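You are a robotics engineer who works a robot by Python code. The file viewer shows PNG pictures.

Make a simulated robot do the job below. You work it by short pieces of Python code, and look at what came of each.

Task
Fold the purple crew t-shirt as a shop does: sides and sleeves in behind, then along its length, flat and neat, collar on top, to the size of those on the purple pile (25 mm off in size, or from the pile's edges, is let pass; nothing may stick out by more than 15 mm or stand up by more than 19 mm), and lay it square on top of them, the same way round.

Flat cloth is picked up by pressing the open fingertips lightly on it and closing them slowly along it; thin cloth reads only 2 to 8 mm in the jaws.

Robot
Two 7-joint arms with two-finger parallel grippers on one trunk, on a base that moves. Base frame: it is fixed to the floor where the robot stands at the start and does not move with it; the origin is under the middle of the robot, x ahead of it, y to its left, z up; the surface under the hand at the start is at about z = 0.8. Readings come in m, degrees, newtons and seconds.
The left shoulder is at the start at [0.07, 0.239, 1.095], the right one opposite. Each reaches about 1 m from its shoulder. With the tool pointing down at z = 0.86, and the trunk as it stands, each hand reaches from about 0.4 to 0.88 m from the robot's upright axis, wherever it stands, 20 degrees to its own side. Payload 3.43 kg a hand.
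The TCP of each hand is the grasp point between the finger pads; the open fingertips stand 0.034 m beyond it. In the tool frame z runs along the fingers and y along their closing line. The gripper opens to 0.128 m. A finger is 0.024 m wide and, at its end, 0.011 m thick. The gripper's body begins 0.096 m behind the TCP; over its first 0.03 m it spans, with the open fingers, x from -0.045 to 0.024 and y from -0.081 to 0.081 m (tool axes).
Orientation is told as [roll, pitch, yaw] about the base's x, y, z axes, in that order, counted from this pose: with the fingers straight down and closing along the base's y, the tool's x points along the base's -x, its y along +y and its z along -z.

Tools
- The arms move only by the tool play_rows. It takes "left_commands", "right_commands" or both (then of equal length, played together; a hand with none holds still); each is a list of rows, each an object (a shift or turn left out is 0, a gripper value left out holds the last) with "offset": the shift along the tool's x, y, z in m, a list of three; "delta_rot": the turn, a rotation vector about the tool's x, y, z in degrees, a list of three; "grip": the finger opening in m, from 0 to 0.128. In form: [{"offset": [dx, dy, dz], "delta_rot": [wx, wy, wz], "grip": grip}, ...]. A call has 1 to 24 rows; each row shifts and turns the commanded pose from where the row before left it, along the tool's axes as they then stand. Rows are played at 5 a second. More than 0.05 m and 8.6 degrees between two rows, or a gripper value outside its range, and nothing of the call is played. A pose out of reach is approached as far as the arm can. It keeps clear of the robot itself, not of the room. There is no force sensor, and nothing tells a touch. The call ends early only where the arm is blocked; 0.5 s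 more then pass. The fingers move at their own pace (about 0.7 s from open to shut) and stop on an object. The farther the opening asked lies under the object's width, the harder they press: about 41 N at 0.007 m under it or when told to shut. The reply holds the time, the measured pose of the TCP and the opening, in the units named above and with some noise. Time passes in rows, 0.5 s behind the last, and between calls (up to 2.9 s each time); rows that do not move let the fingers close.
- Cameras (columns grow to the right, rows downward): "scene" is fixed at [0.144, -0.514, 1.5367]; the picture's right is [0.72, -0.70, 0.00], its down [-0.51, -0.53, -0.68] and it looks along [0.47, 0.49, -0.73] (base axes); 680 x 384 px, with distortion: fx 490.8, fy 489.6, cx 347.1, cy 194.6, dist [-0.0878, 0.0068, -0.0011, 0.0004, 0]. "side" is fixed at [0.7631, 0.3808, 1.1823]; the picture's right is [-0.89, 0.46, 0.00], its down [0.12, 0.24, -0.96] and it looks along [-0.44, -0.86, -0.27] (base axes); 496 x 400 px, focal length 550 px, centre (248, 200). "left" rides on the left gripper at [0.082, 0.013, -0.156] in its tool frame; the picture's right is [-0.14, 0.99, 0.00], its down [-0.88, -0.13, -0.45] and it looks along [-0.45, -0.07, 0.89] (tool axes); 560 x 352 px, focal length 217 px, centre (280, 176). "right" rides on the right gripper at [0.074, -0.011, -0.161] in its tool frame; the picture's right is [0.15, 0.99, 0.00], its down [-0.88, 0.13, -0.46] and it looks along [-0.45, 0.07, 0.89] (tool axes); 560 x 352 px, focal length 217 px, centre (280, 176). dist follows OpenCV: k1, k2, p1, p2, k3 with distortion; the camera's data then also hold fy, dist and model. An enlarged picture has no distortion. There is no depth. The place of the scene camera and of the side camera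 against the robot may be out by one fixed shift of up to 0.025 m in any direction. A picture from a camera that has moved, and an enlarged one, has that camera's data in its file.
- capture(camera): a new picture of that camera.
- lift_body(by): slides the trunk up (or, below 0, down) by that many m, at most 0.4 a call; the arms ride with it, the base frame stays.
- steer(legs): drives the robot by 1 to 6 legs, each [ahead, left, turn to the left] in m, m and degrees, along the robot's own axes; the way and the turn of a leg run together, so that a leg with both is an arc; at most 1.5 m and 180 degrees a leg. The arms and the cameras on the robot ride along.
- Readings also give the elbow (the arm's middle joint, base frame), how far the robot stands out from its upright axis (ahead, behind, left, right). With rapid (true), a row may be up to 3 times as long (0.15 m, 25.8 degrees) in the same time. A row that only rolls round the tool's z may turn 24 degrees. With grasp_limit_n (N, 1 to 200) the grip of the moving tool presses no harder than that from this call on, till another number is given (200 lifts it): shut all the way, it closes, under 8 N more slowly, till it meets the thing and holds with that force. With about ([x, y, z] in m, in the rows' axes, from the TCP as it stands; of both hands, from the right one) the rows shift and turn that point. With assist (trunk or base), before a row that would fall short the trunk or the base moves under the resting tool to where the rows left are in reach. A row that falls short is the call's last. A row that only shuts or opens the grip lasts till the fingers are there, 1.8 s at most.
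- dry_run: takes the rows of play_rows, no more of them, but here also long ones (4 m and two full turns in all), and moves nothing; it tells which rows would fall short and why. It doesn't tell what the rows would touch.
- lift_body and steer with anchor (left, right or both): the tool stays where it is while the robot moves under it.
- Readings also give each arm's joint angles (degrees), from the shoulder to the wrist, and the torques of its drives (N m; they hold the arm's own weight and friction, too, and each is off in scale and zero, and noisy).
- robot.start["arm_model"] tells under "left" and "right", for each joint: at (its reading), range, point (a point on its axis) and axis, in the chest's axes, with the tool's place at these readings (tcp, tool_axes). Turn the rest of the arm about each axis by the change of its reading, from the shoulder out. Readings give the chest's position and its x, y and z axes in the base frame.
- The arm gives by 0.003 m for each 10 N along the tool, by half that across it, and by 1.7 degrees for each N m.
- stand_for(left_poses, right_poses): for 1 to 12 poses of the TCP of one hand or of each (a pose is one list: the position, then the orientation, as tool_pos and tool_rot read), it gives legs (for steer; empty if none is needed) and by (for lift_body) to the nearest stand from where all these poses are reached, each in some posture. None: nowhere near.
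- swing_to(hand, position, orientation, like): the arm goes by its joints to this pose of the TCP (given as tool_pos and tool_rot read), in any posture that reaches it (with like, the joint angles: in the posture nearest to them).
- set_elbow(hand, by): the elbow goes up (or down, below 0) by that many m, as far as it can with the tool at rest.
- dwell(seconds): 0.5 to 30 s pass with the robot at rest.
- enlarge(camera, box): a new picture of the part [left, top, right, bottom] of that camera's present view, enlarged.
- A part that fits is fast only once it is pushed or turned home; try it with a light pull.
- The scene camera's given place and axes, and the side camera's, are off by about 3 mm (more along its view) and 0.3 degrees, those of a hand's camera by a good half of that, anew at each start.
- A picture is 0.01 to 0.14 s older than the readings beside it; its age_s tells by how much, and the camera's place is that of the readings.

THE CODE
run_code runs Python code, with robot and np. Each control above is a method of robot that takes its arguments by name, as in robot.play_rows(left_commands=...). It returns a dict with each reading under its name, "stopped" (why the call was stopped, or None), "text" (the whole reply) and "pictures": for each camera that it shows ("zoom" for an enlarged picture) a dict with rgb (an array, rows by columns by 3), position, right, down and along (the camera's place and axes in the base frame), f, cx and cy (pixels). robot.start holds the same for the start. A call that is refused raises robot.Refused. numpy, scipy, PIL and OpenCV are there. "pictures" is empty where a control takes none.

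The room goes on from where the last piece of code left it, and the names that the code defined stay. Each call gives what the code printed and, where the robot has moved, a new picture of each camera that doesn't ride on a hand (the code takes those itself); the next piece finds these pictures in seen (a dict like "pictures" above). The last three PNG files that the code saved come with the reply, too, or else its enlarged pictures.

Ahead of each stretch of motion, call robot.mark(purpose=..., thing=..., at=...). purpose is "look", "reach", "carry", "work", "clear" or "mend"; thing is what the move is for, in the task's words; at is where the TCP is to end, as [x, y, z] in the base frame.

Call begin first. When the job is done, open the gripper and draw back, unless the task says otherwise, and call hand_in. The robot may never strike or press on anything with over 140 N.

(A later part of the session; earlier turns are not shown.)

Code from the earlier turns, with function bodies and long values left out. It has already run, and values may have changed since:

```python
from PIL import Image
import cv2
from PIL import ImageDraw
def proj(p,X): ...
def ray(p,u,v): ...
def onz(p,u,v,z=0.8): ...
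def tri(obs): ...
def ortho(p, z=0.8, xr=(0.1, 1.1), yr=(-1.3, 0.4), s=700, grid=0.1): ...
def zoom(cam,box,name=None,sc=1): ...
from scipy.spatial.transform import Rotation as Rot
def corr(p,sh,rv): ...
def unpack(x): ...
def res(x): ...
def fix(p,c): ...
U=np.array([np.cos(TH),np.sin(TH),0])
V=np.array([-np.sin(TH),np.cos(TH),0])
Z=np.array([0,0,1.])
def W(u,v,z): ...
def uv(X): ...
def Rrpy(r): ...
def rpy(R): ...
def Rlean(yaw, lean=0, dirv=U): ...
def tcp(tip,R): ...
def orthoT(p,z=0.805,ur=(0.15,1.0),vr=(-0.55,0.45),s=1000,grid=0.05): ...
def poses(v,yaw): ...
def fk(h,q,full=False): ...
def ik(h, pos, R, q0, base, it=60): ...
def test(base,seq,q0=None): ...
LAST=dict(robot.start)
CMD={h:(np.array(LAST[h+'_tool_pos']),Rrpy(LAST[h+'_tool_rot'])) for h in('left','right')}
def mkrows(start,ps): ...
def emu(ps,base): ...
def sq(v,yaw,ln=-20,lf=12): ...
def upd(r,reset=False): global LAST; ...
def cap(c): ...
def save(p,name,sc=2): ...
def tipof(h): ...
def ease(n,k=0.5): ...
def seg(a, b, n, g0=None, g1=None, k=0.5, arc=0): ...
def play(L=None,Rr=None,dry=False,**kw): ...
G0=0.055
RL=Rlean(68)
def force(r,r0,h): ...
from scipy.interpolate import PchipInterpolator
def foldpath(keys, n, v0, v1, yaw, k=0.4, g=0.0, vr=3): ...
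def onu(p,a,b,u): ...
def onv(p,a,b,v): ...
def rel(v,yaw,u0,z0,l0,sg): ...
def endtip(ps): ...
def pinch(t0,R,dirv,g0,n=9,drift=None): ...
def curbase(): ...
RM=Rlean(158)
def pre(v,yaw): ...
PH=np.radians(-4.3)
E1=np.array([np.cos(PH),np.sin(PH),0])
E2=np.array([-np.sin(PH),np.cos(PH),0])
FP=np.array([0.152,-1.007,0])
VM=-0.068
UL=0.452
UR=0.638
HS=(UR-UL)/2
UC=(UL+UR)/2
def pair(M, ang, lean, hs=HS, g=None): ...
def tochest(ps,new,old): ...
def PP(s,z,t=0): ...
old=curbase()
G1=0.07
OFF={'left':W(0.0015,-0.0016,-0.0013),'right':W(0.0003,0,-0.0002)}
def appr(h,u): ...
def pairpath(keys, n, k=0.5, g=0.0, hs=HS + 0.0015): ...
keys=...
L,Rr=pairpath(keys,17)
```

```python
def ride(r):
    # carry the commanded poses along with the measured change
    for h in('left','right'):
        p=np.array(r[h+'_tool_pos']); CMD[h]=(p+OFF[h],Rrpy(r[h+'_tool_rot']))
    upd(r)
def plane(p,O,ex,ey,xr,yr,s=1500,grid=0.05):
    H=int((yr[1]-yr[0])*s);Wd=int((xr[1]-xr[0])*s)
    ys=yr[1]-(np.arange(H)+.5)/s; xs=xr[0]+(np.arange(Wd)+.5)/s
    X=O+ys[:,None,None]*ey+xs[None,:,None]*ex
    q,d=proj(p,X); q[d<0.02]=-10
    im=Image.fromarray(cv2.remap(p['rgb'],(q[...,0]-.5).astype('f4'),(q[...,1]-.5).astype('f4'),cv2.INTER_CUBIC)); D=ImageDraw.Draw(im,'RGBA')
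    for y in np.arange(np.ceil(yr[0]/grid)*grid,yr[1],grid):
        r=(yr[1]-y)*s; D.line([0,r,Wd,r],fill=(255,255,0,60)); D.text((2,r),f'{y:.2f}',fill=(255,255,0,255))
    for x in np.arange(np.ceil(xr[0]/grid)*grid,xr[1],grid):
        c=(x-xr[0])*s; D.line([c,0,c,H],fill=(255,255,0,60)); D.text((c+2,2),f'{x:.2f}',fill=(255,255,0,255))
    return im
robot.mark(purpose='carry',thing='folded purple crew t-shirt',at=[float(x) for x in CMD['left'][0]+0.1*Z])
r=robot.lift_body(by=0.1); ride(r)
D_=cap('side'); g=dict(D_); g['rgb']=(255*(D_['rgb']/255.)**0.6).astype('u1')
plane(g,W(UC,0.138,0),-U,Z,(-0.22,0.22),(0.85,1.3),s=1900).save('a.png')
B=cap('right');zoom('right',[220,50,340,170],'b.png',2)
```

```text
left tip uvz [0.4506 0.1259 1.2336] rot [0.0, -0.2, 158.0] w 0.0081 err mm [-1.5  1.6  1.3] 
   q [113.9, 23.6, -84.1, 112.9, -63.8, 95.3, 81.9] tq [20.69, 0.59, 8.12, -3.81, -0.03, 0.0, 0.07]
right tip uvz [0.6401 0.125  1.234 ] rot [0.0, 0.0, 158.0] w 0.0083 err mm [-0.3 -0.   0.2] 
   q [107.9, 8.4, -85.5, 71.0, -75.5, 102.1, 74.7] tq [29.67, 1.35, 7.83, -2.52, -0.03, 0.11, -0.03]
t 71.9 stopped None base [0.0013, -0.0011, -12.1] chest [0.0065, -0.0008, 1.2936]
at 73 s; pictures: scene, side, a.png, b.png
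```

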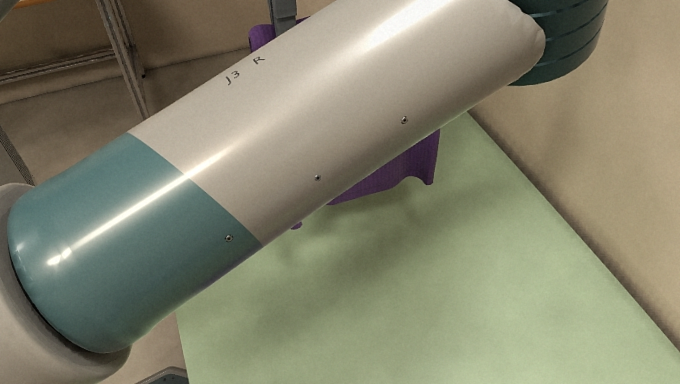

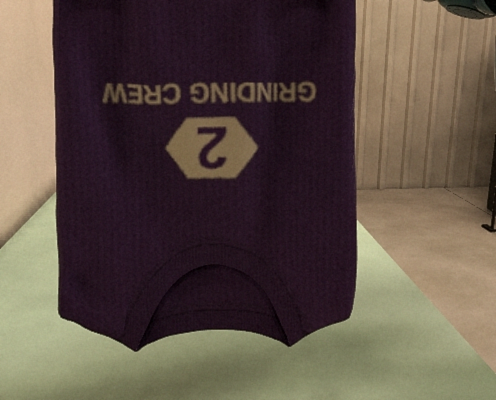

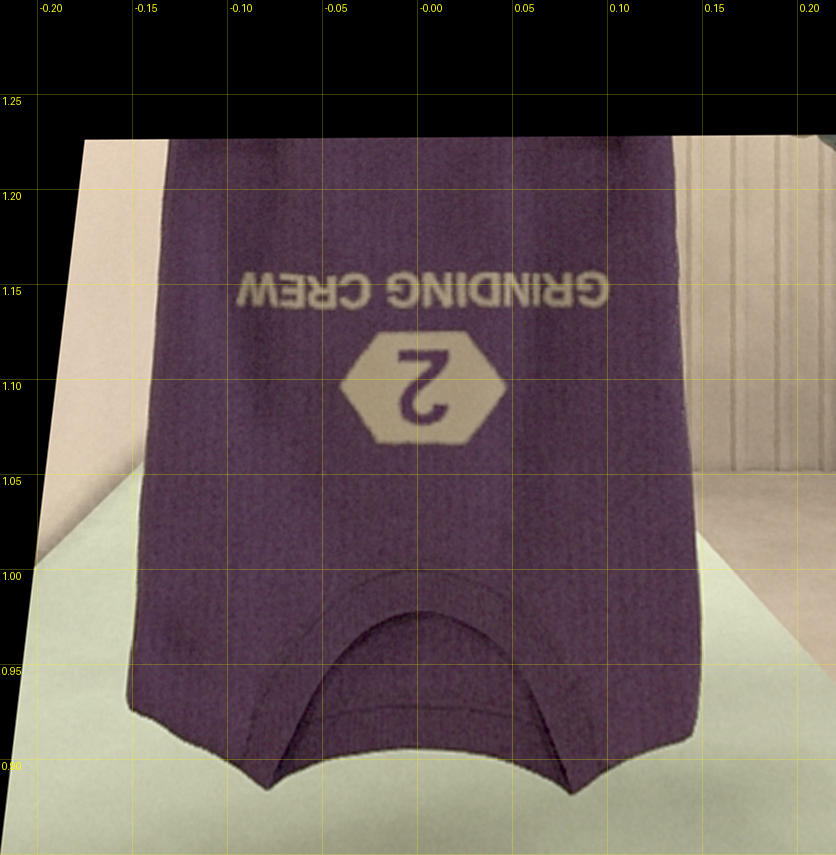

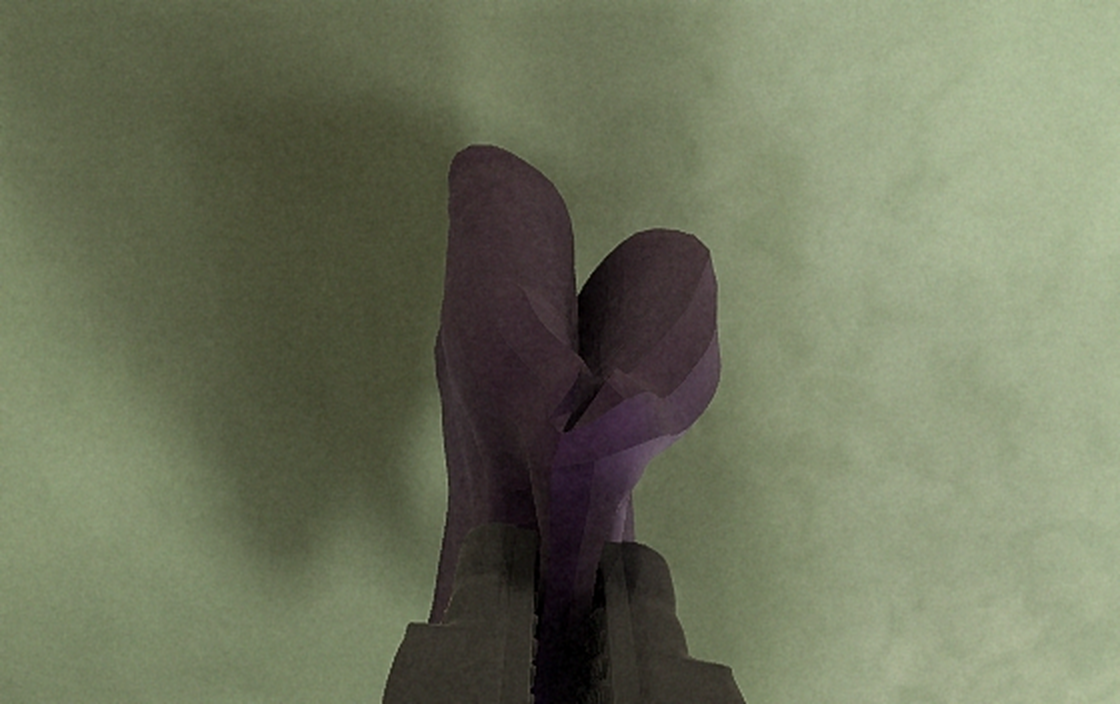

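```python
old=curbase(); b=W(0,-0.63,0); new=(b[0]+0.004,b[1],-30.0,old[3])
a,b2=pair(PP(0.22,1.234,0.0),-4.3,14)
Mc=tochest([(PP(0.22,1.234,0.0),np.eye(3),0)],new,old)[0][0]; print(uv(Mc))
angc=-4.3+(old[2]+30)
keys=[list(W(UC,0.125,1.234))+[68,0],list(Mc)+[angc,14]]
L,Rr=pairpath(keys,13,k=0.9)
a2=[pair(PP(0.355,1.20),-4.3,28),pair(PP(0.35,1.13),-4.3,28),pair(PP(0.2,1.0),-4.3,30),pair(PP(0.02,0.88),-4.3,40),pair(PP(-0.04,0.93),-4.3,25)]
if play(L+tochest([p[0] for p in a2],new,old),Rr+tochest([p[1] for p in a2],new,old),dry=True):
    robot.mark(purpose='carry',thing='folded purple crew t-shirt, to the purple pile',at=[float(x) for x in a[0]])
    r=play(L,Rr)
    th=np.radians(-30.0); d=W(0,-0.63,0)
    r=robot.steer(legs=[[0,0,-30.0-old[2]],[float(d[0]*np.cos(th)+d[1]*np.sin(th)),float(-d[0]*np.sin(th)+d[1]*np.cos(th)),0]]); ride(r)
    A=cap('left');B=cap('right');save(A,'a.png');save(B,'b.png')
```

```text
[0.7510541  0.05166396 1.234     ]
dry: every row is in reach
left tip uvz [0.696  0.1268 1.236 ] rot [-14.3, 0.1, 103.6] w 0.0079 err mm [-1.7 -0.2  3.2] 
   q [110.5, 8.0, -90.9, 72.0, -85.9, 97.8, -1.0] tq [26.9, 2.74, 8.06, -3.12, -0.43, -0.03, -0.04]
right tip uvz [ 0.8054 -0.0251  1.2347] rot [-13.8, 0.2, 103.7] w 0.0081 err mm [-1.   0.2  0.9] 
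   q [106.9, 23.4, -88.4, 63.4, -83.7, 90.7, 105.0] tq [30.88, -1.79, 6.78, -2.12, -0.19, -0.22, 0.04]
t 76.4 stopped None base [0.0013, -0.0011, -12.1] chest [0.0066, -0.0023, 1.2937]
left tip uvz [ 0.7062 -0.7106  1.236 ] rot [-14.3, 0.0, 86.8] w 0.0079 err mm [-1.5  1.6  1.3] 
   q [110.5, 8.0, -90.9, 72.0, -85.9, 97.8, -1.0] tq [26.69, 2.4, 7.28, -2.97, -0.48, 0.0, -0.05]
right tip uvz [ 0.7672 -0.8882  1.2343] rot [-14.1, 0.0, 86.9] w 0.0081 err mm [-0.3  0.   0.2] 
   q [106.8, 23.6, -88.3, 63.6, -83.7, 90.5, 105.1] tq [30.97, -0.36, 7.35, -2.07, -0.17, -0.34, 0.05]
t 81.8 stopped None base [-0.2312, -0.5848, -28.8] chest [-0.2272, -0.5899, 1.2937]
at 83 s; pictures: scene, side, a.png, b.png
```

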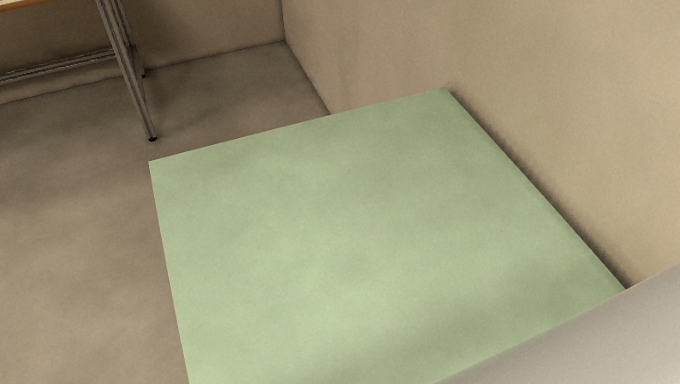

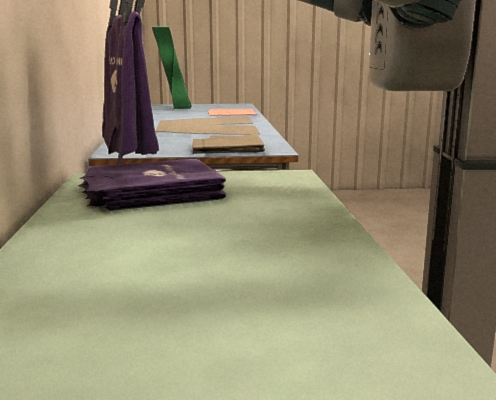

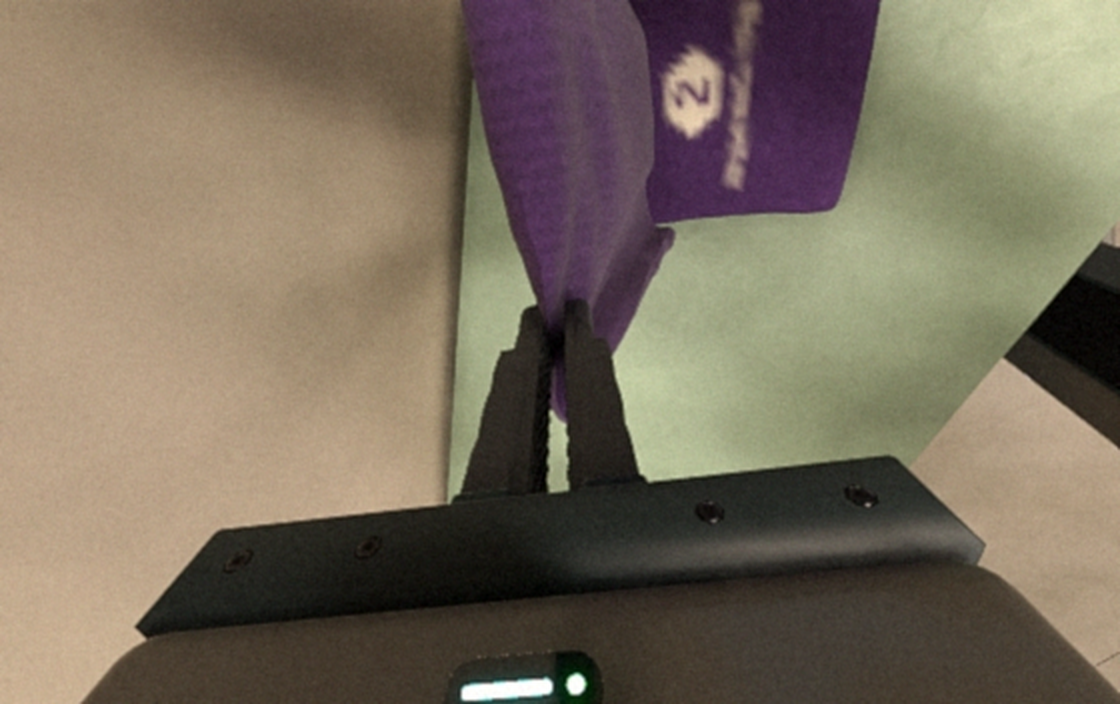

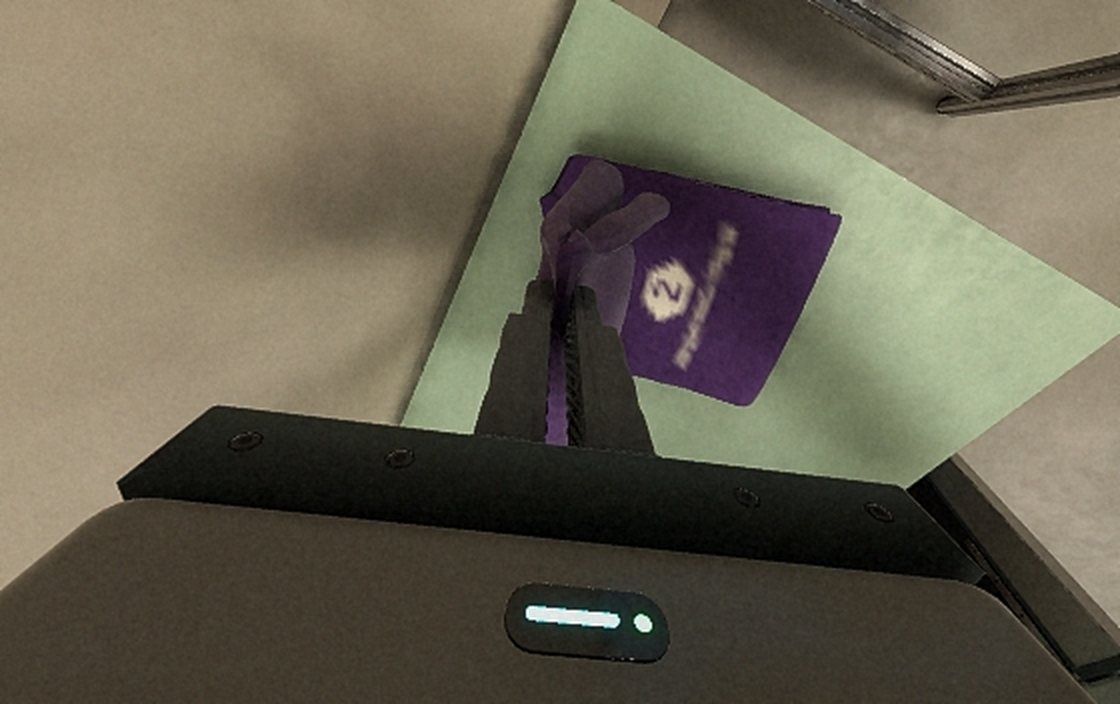

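```python
def pp(X): d=np.asarray(X)-FP; return np.array([d@E1,d@E2,d[2]])
ZB=zoom('right',[250,60,440,215]); ZA=zoom('left',[290,0,470,130])
plane(ZB,FP+0.853*Z,-E2,E1,(-0.2,0.2),(-0.05,0.42),s=1800,grid=0.02).save('a.png')
plane(ZA,FP+0.853*Z,-E2,E1,(-0.2,0.2),(-0.05,0.42),s=1800,grid=0.02).save('b.png')
ZH=fix(zoom('side',[40,0,290,220]),'side'); g=dict(ZH); g['rgb']=(255*(ZH['rgb']/255.)**0.6).astype('u1')
plane(g,FP+0.138*E2,-E1,Z,(-0.45,0.05),(0.78,1.27),s=1800).save('c.png')
print(pp(tipof('left')-OFF['left']),pp(tipof('right')-OFF['right']))
```

```text
[0.22964836 0.10113463 1.23595347] [ 0.23372691 -0.08666734  1.23432435]
at 84 s; pictures: a.png, b.png, c.png
```

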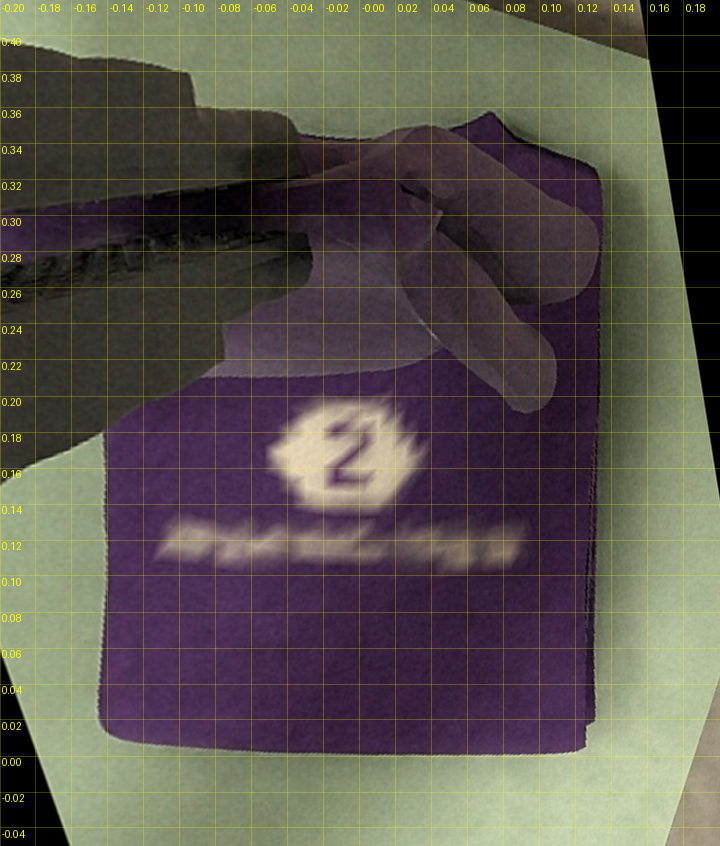

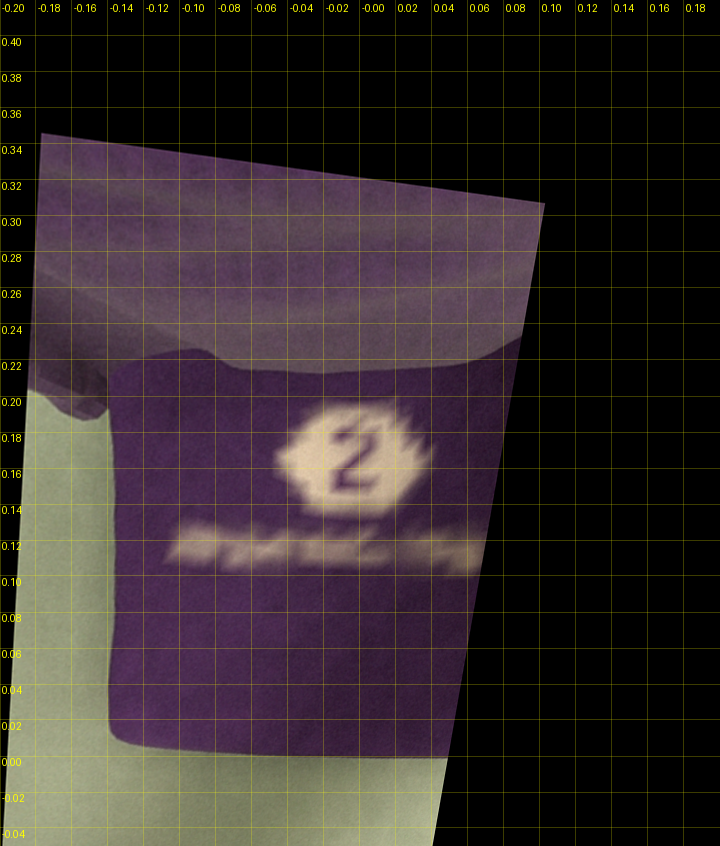

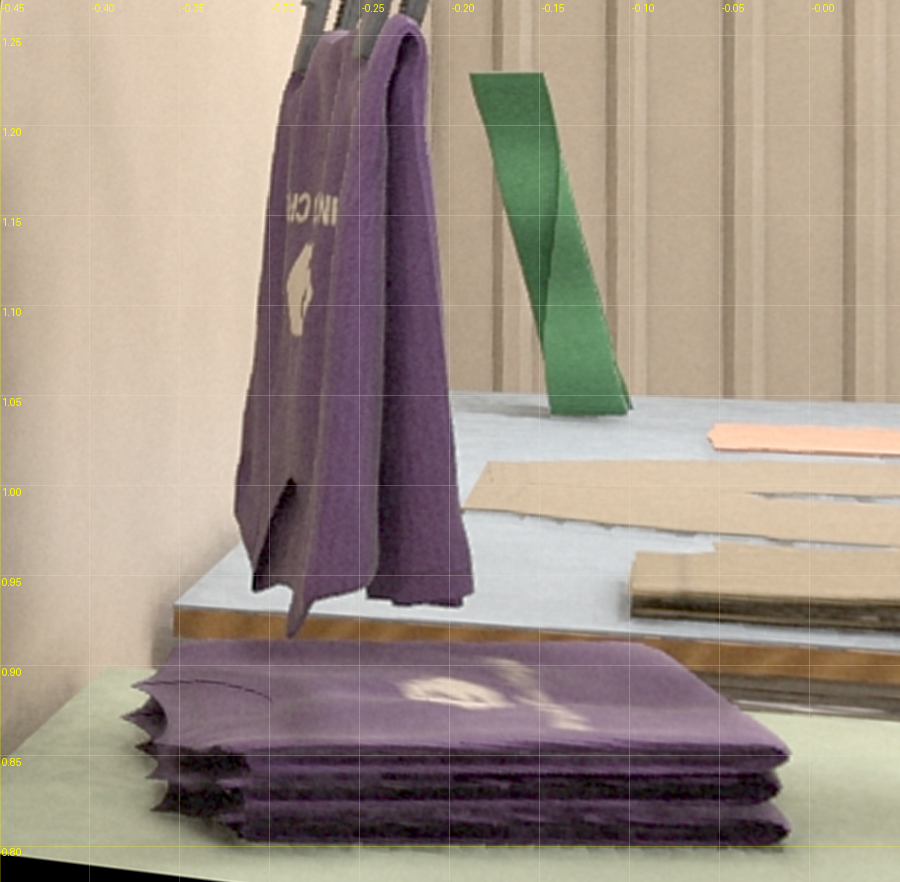

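```python
ANG=-4.6; TC=0.003
def PK(s,z,lean): return list(PP(s,z,TC+(0.16-s)*np.radians(0.3)))+[ANG,lean]
tl=tipof('left')-OFF['left'];tr=tipof('right')-OFF['right'];M=(tl+tr)/2
n=tl-tr; a0=np.degrees(np.arctan2(n[1],n[0]))-90; print(a0,np.linalg.norm(n))
L,Rr=pairpath([list(M)+[a0,14],PK(0.31,1.226,23),PK(0.35,1.20,28)],10,k=1.0)
kl=[PK(0.35,1.20,28),PK(0.348,1.155,28),PK(0.297,1.103,29),PK(0.198,1.010,32),PK(0.108,0.930,36),PK(0.056,0.889,39),PK(0.028,0.872,40)]
L2,R2_=pairpath(kl,10)
if play(L+L2,Rr+R2_,dry=True):
    robot.mark(purpose='carry',thing='folded purple crew t-shirt, onto the purple pile',at=[float(x) for x in L[-1][0]])
    r=play(L,Rr)
    B=cap('right');save(B,'a.png')
    ZH=fix(zoom('side',[20,0,290,230]),'side'); g=dict(ZH); g['rgb']=(255*(ZH['rgb']/255.)**0.6).astype('u1')
    plane(g,FP+0.138*E2,-E1,Z,(-0.48,0.02),(0.78,1.27),s=1800).save('c.png')
```

```text
-3.055886082500521 0.18785332225493023
dry: every row is in reach
left tip uvz [ 0.823  -0.677   1.1999] rot [-27.9, 0.1, 85.5] w 0.0078 err mm [-1.2  2.9  1.2] 
   q [107.2, 7.3, -97.7, 63.8, -100.1, 87.7, -9.8] tq [28.86, 1.96, 7.4, -3.87, -0.83, -0.18, -0.13]
right tip uvz [ 0.8795 -0.8575  1.2002] rot [-27.8, 0.0, 85.5] w 0.008 err mm [0.  1.1 0.5] 
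   q [101.0, 16.1, -87.3, 49.3, -90.4, 73.5, 99.5] tq [33.04, -0.91, 6.53, -1.54, -0.17, -0.71, -0.01]
t 86.1 stopped None base [-0.2312, -0.5848, -28.7] chest [-0.2266, -0.5892, 1.2937]
at 87 s; pictures: scene, side, a.png, c.png
```

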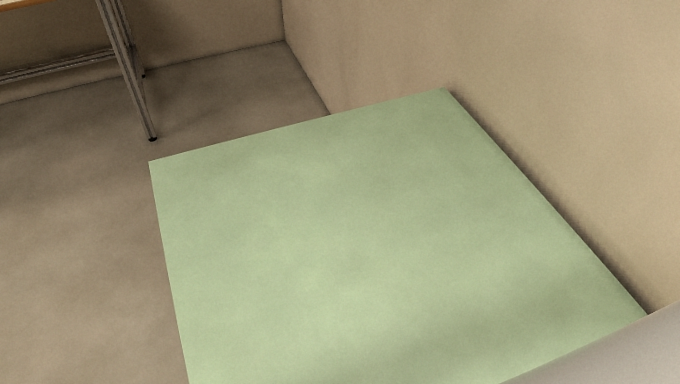

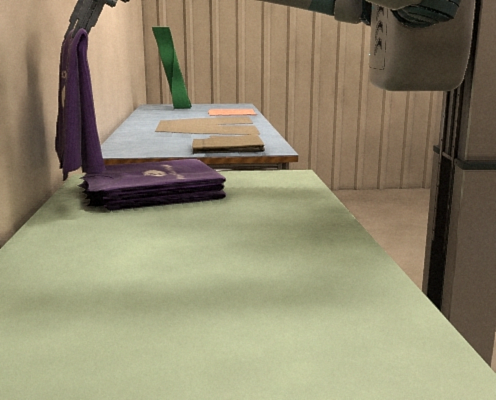

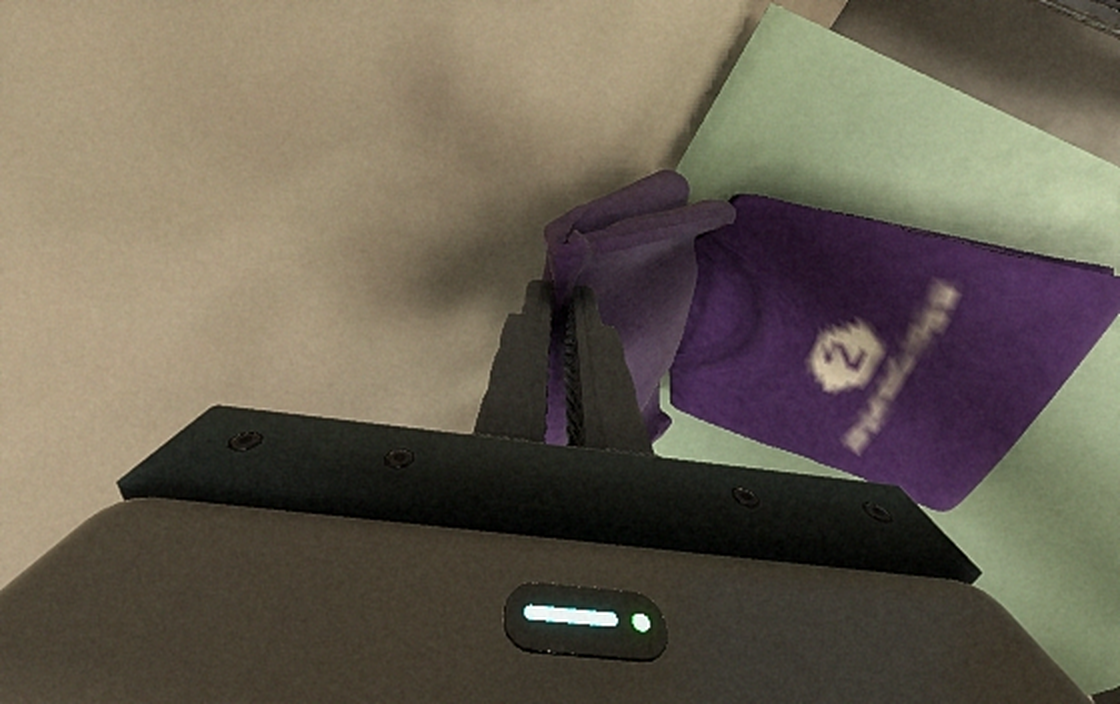

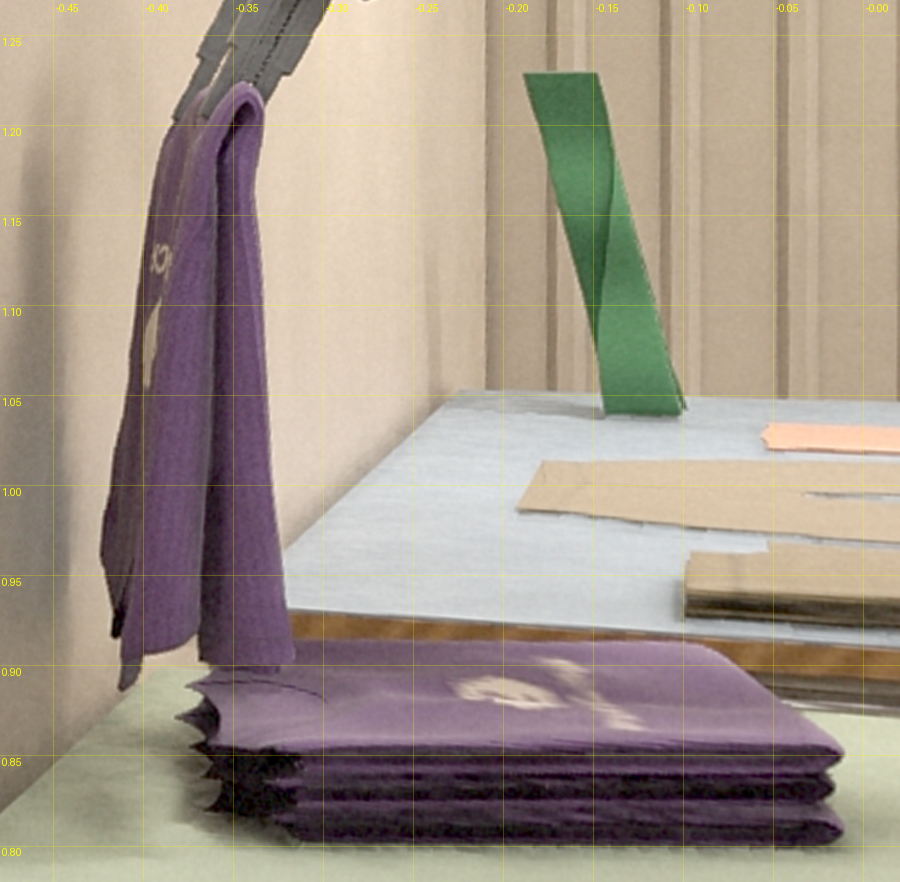

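```python
kl=[PK(0.35,1.20,28),PK(0.349,1.158,28),PK(0.298,1.106,29),PK(0.198,1.012,32),PK(0.108,0.931,36),PK(0.058,0.890,39),PK(0.030,0.873,40)]
L,Rr=pairpath(kl,23,k=0.6)
robot.mark(purpose='carry',thing='folded purple crew t-shirt, onto the purple pile',at=[float(x) for x in L[-1][0]])
r=play(L,Rr)
A=cap('left');B=cap('right');save(A,'a.png');save(B,'b.png')
def sideprof(name):
    ZH=fix(zoom('side',[60,100,260,230]),'side'); g=dict(ZH); g['rgb']=(255*(ZH['rgb']/255.)**0.6).astype('u1')
    plane(g,FP+0.138*E2,-E1,Z,(-0.43,0.05),(0.78,1.0),s=2500,grid=0.02).save(name); return ZH
ZH=sideprof('c.png')
```

```text
left tip uvz [ 0.5173 -0.7732  0.8728] rot [-40.1, -0.1, 85.5] w 0.0078 err mm [-1.5  2.3  1.1] 
   q [81.9, -10.0, -117.3, 102.8, -128.2, 100.0, 55.2] tq [19.68, -1.02, 7.61, 1.18, -0.48, 0.31, 0.0]
right tip uvz [ 0.5734 -0.9535  0.8733] rot [-40.0, -0.2, 85.2] w 0.0081 err mm [-0.8  0.8  0.5] 
   q [65.4, 61.0, -96.3, 121.8, -151.0, 46.8, 149.6] tq [16.76, 5.67, 7.14, 2.44, -0.29, -0.22, -0.06]
t 92.5 stopped None base [-0.2311, -0.5848, -28.8] chest [-0.2297, -0.5898, 1.2932]
at 93 s; pictures: scene, side, a.png, b.png, c.png
```

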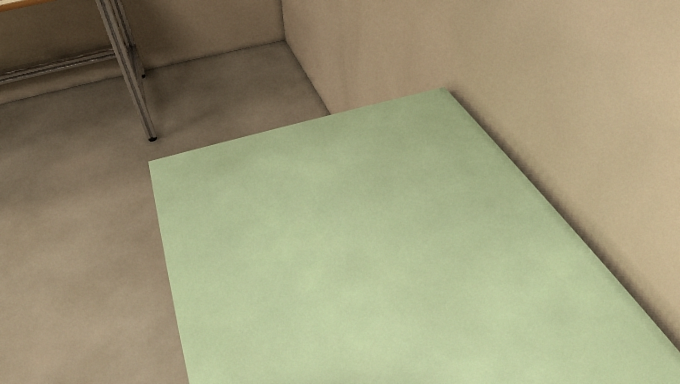

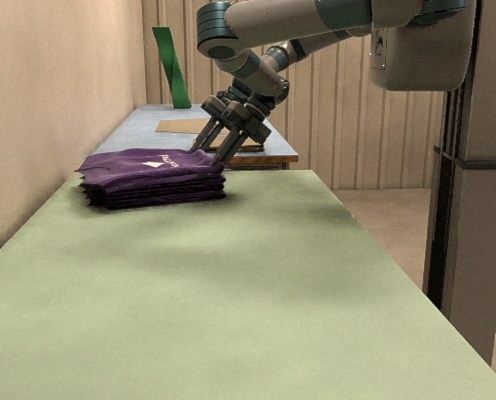

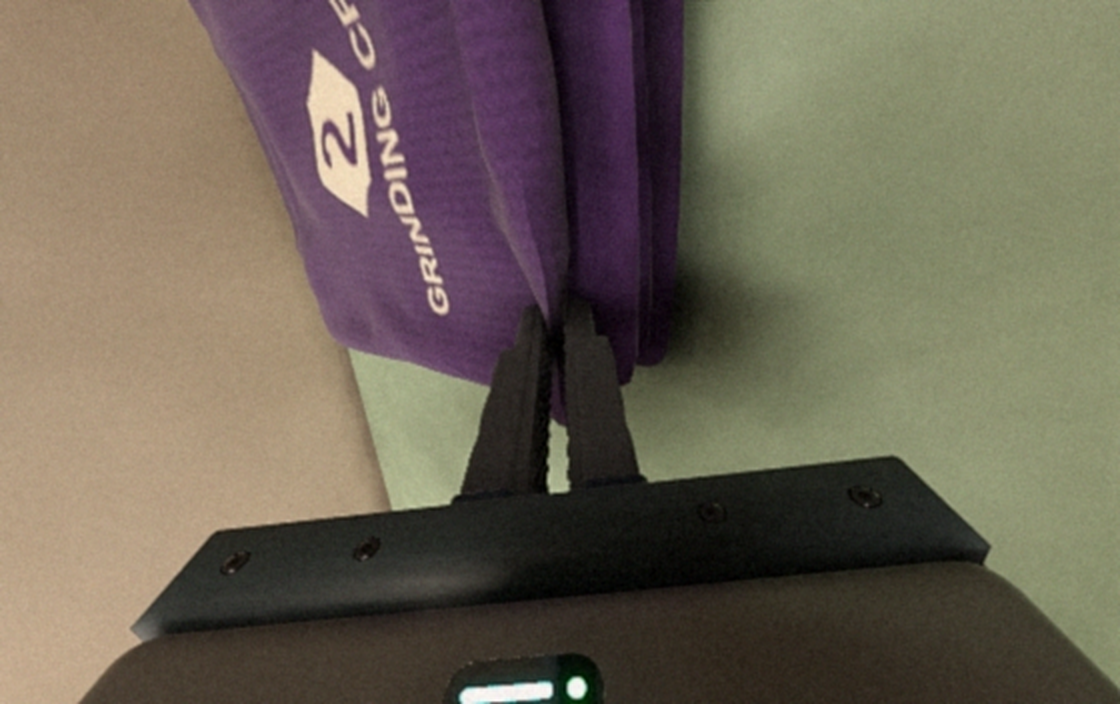

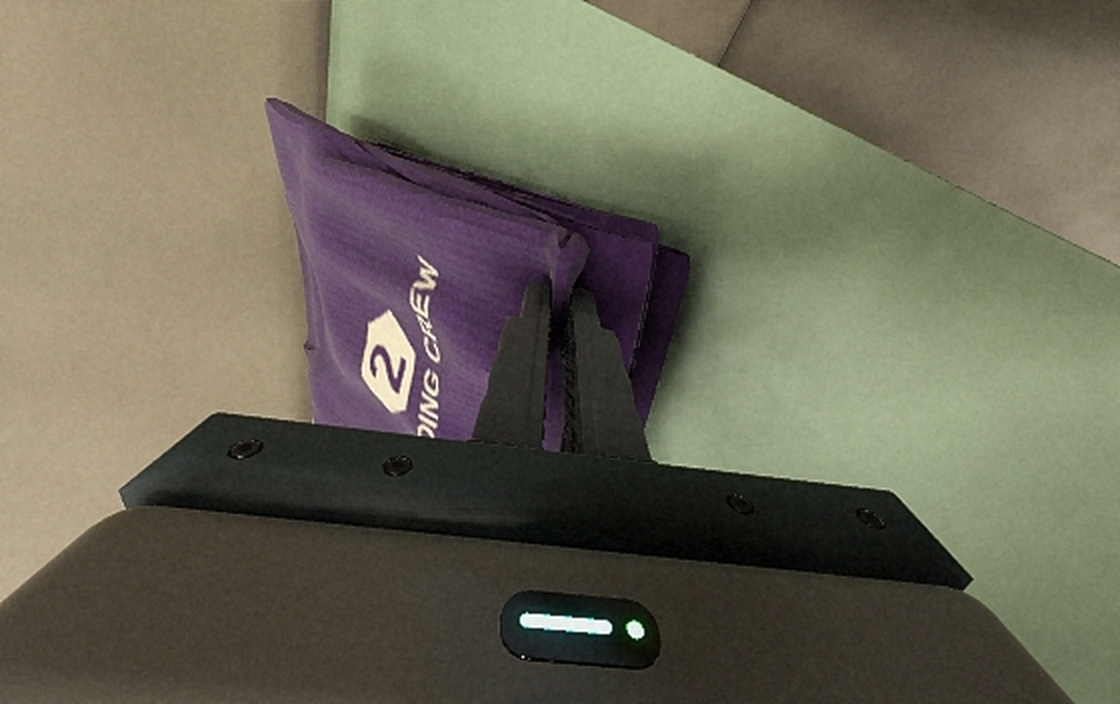

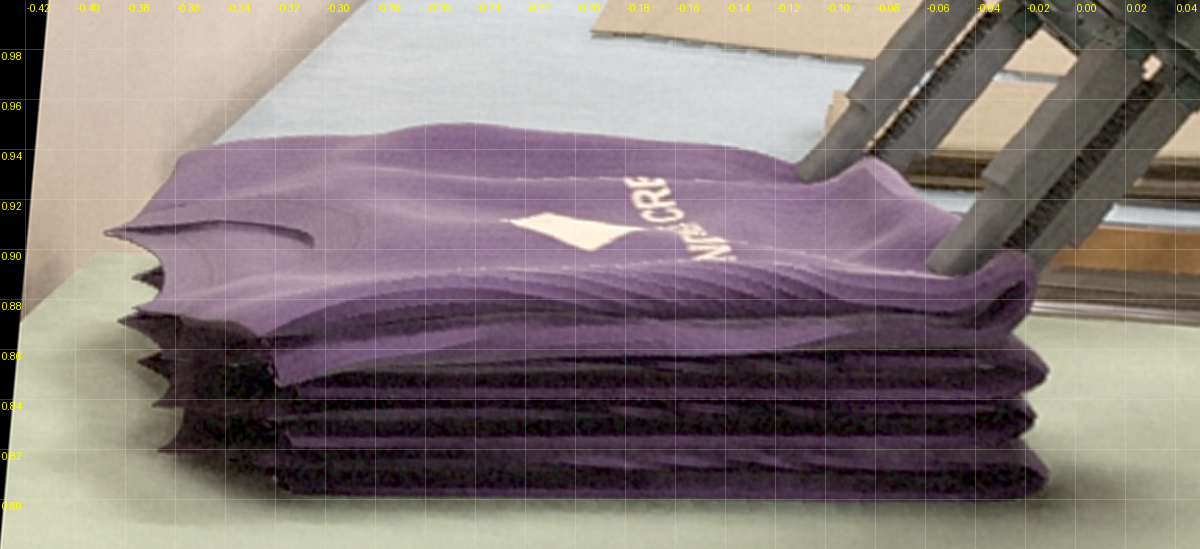

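```python
def sidepx(p,cx,cy):
    X=FP+0.138*E2+(0.43-cx/2500)*E1+(1.0-cy/2500)*Z; return (p,*proj(p,X)[0])
X,e=tri([(B,267/2,99/2),sidepx(ZH,180,157)]);print('right shoulder',pp(X),e)
X,e=tri([(A,333/2,343/2),sidepx(ZH,275,380)]);print('left shoulder',pp(X),e)
ZB=zoom('right',[120,35,360,190],'a.png',2);ZA=zoom('left',[130,90,330,215],'b.png',2)
Zq=fix(zoom('side',[70,135,160,215]),'side');g=dict(Zq); g['rgb']=(255*(Zq['rgb']/255.)**0.6).astype('u1');save(g,'c.png')
```

```text
right shoulder [ 0.32639539 -0.15524903  0.88084683] [array([0.3, 0.2]), array([-0.1, -0.3])]
left shoulder [0.32884385 0.16973495 0.8670427 ] [array([ 6.3, -0.3]), array([ -5.7, -10.5])]
at 93 s; pictures: a.png, b.png, c.png
```

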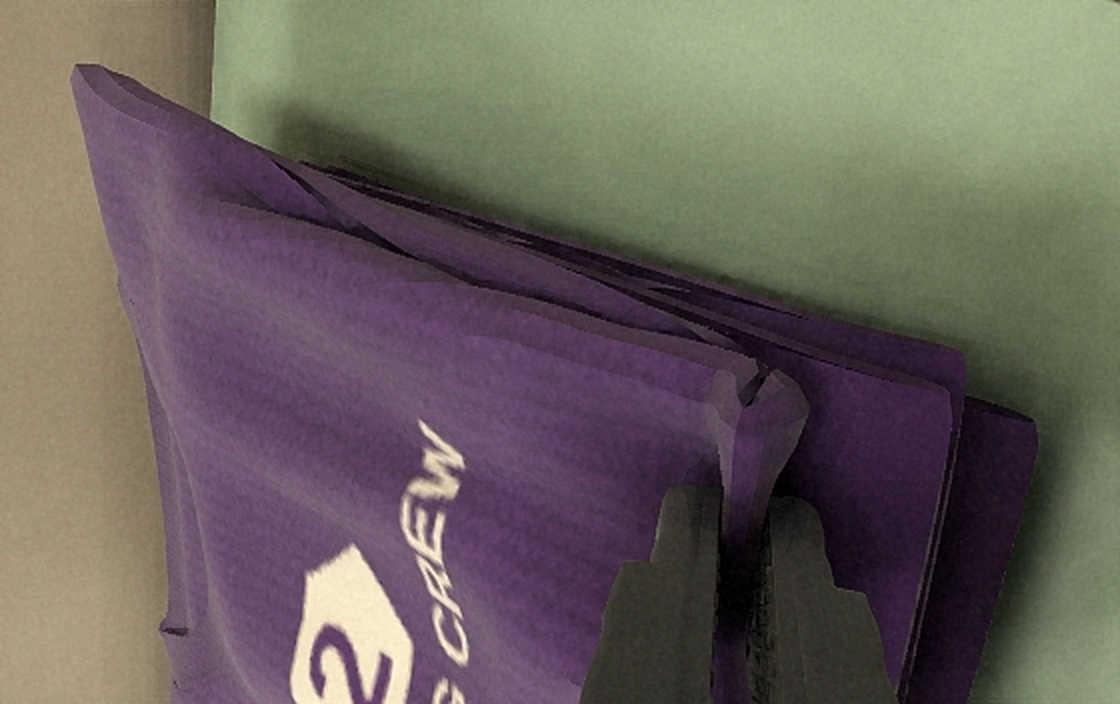

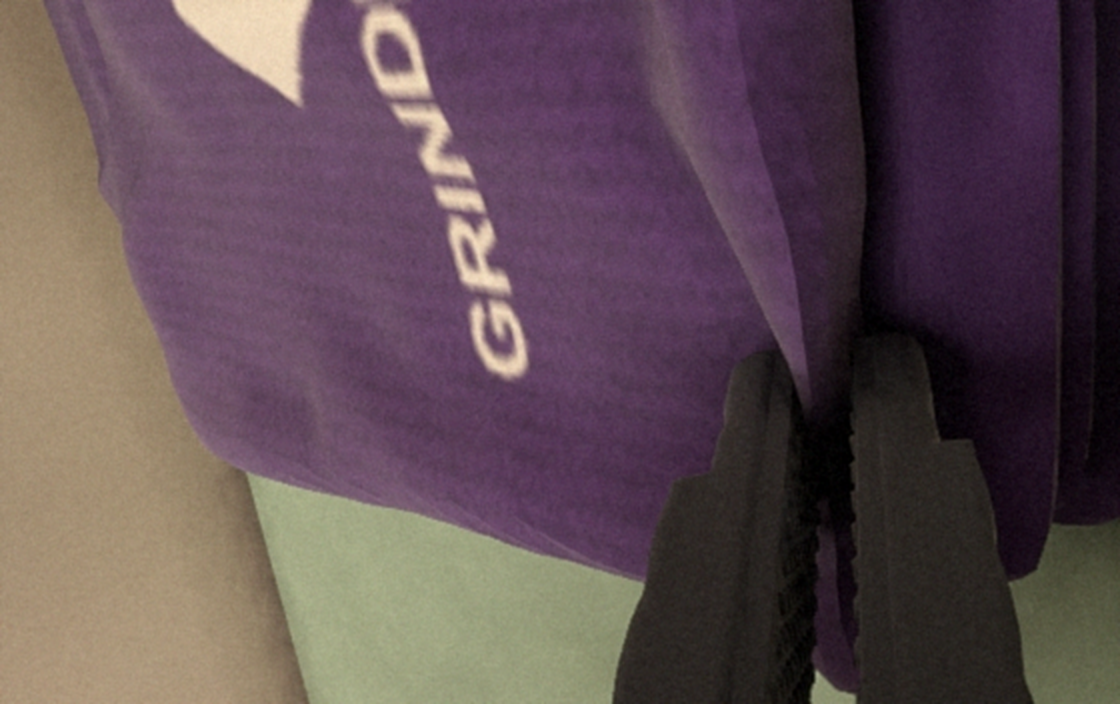

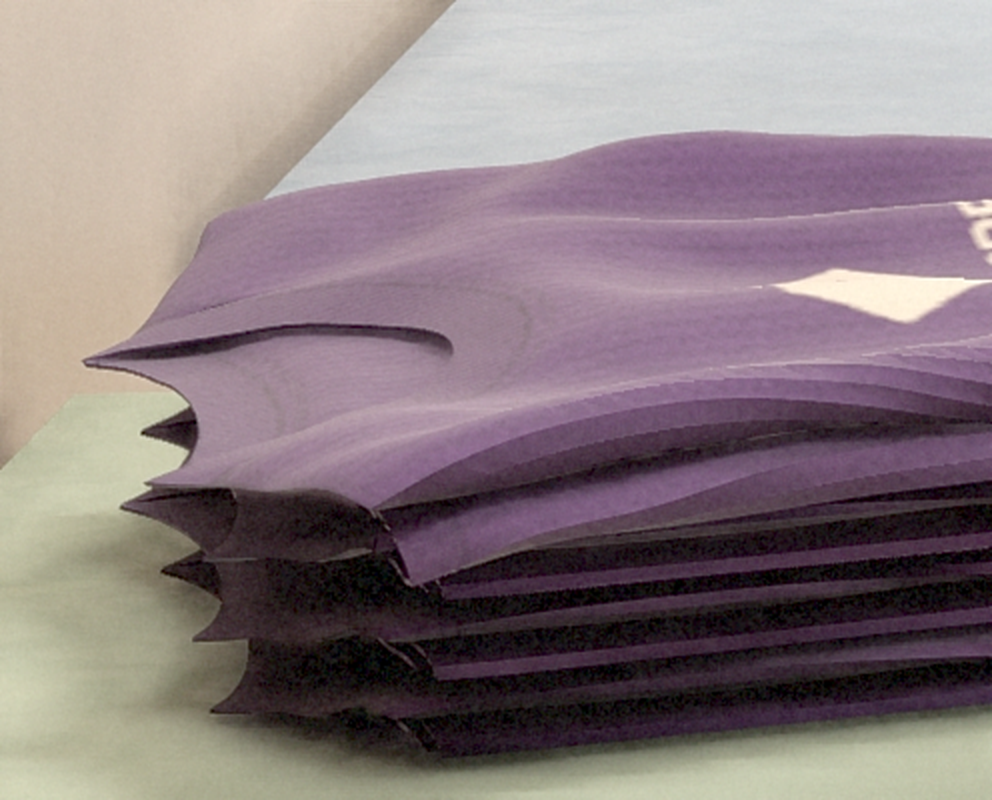

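```python
old=curbase(); print(old)
S_=cap('side'); print('column front',onv(S_,427,280,-0.60),onv(S_,432,150,-0.60),'chest front',onv(S_,371,60,-0.6))
UC2=0.50
for ub,vb,hd in [(0,-0.10,-17),(0,-0.10,-22)]:
    b=W(ub,vb,0); new=(b[0]+0.004,b[1],hd,old[3])
    a1=[pair(PP(0.12,0.98),-4.6,30),pair(PP(0.24,1.15),-4.6,20),pair(PP(0.22,1.23),-4.6,14)]
    a2=[pair(W(0.6,0.0,1.20),40,8),pair(W(UC2,0.12,1.15),68,5),pair(W(UC2,0.11,1.10),68,5),pair(W(UC2,-0.05,0.95),68,15),pair(W(UC2,-0.20,0.817),68,25),pair(W(UC2,-0.25,0.88),68,10)]
    Ls=[p[0] for p in a1]+tochest([p[0] for p in a2],new,old); Rs=[p[1] for p in a1]+tochest([p[1] for p in a2],new,old)
    Rs+=tochest([(tcp(W(u,v,z),RL),RL,0) for u,v,z in[(0.58,0.0,0.88),(0.58,0.12,0.80),(0.58,-0.2,1.1),(0.62,-0.52,0.95),(0.62,-0.52,1.1)]],new,old)
    Ls+=tochest([(tcp(W(u,v,z),RL),RL,0) for u,v,z in[(0.42,0.25,0.95),(0.45,0.35,0.95),(0.5,0.25,0.9),(0.625,0.08,0.80),(0.62,0.1,1.1)]],new,old)
    print(ub,vb,hd); play(Ls,Rs,dry=True)
```

```text
(-0.2297, -0.5898, -28.8, 1.2932)
column front [-0.01787511 -0.6         0.61053539] [ 7.06620191e-04 -6.00000000e-01  9.47878623e-01] chest front [ 0.16296635 -0.6         1.1566756 ]
0 -0.1 -17
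dry: every row is in reach
0 -0.1 -22
dry: every row is in reach
at 93 s; pictures: scene, side
```

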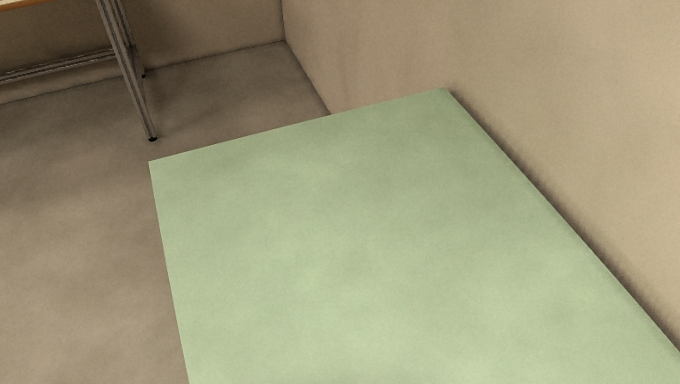

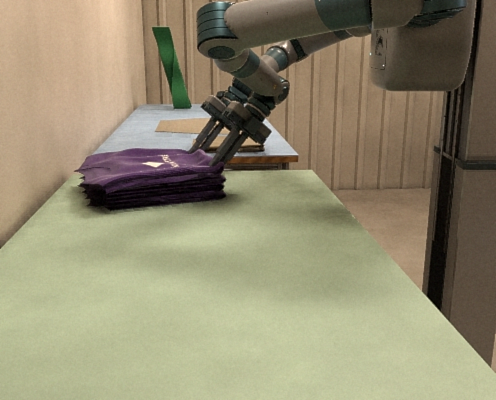

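```python
kl=[PK(0.030,0.873,40),PK(0.05,0.91,37),PK(0.13,1.02,29),PK(0.20,1.13,21),PK(0.20,1.225,14)]
L,Rr=pairpath(kl,14,k=0.7)
if play(L,Rr,dry=True):
    robot.mark(purpose='mend',thing='purple crew t-shirt: back to the table, its open end spread too wide',at=[float(x) for x in L[-1][0]])
    r=play(L,Rr)
    bx,by,bh=LAST['robot x, y, heading']; th=np.radians(bh); d=W(0.0,-0.10,0)-np.array([bx,by,0])
    r=robot.steer(legs=[[float(d[0]*np.cos(th)+d[1]*np.sin(th)),float(-d[0]*np.sin(th)+d[1]*np.cos(th)),0],[0,0,-19.0-bh]]); ride(r)
    B=cap('right');save(B,'a.png')
```

```text
dry: every row is in reach
left tip uvz [ 0.6793 -0.7224  1.2252] rot [-14.1, -0.2, 85.5] w 0.0076 err mm [-1.8  2.2  1.5] 
   q [108.6, 7.9, -87.8, 76.9, -87.4, 99.7, 2.9] tq [26.51, 1.81, 7.69, -2.56, -0.29, 0.11, 0.05]
right tip uvz [ 0.7366 -0.9025  1.2249] rot [-13.9, 0.0, 85.4] w 0.008 err mm [0.2 0.9 0.1] 
   q [106.1, 28.8, -87.3, 73.0, -84.5, 90.9, 110.7] tq [29.42, -1.54, 7.95, -2.27, -0.19, -0.16, -0.07]
t 96.2 stopped None base [-0.2312, -0.5848, -28.7] chest [-0.2275, -0.5891, 1.293]
left tip uvz [ 0.6847 -0.08    1.2248] rot [-14.1, -0.1, 95.0] w 0.0076 err mm [-1.5  1.6  1.3] 
   q [108.5, 8.1, -87.8, 77.2, -87.5, 99.6, 3.0] tq [26.08, 1.36, 7.9, -3.0, -0.43, -0.01, 0.09]
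right tip uvz [ 0.7708 -0.2483  1.2244] rot [-13.8, 0.1, 94.9] w 0.0079 err mm [-0.3 -0.   0.2] 
   q [106.1, 28.8, -87.3, 73.2, -84.6, 90.9, 110.9] tq [29.84, -0.3, 7.96, -1.81, -0.24, -0.19, -0.08]
t 100.8 stopped None base [-0.0344, -0.0926, -19.9] chest [-0.0292, -0.0983, 1.293]
at 102 s; pictures: scene, side, a.png
```

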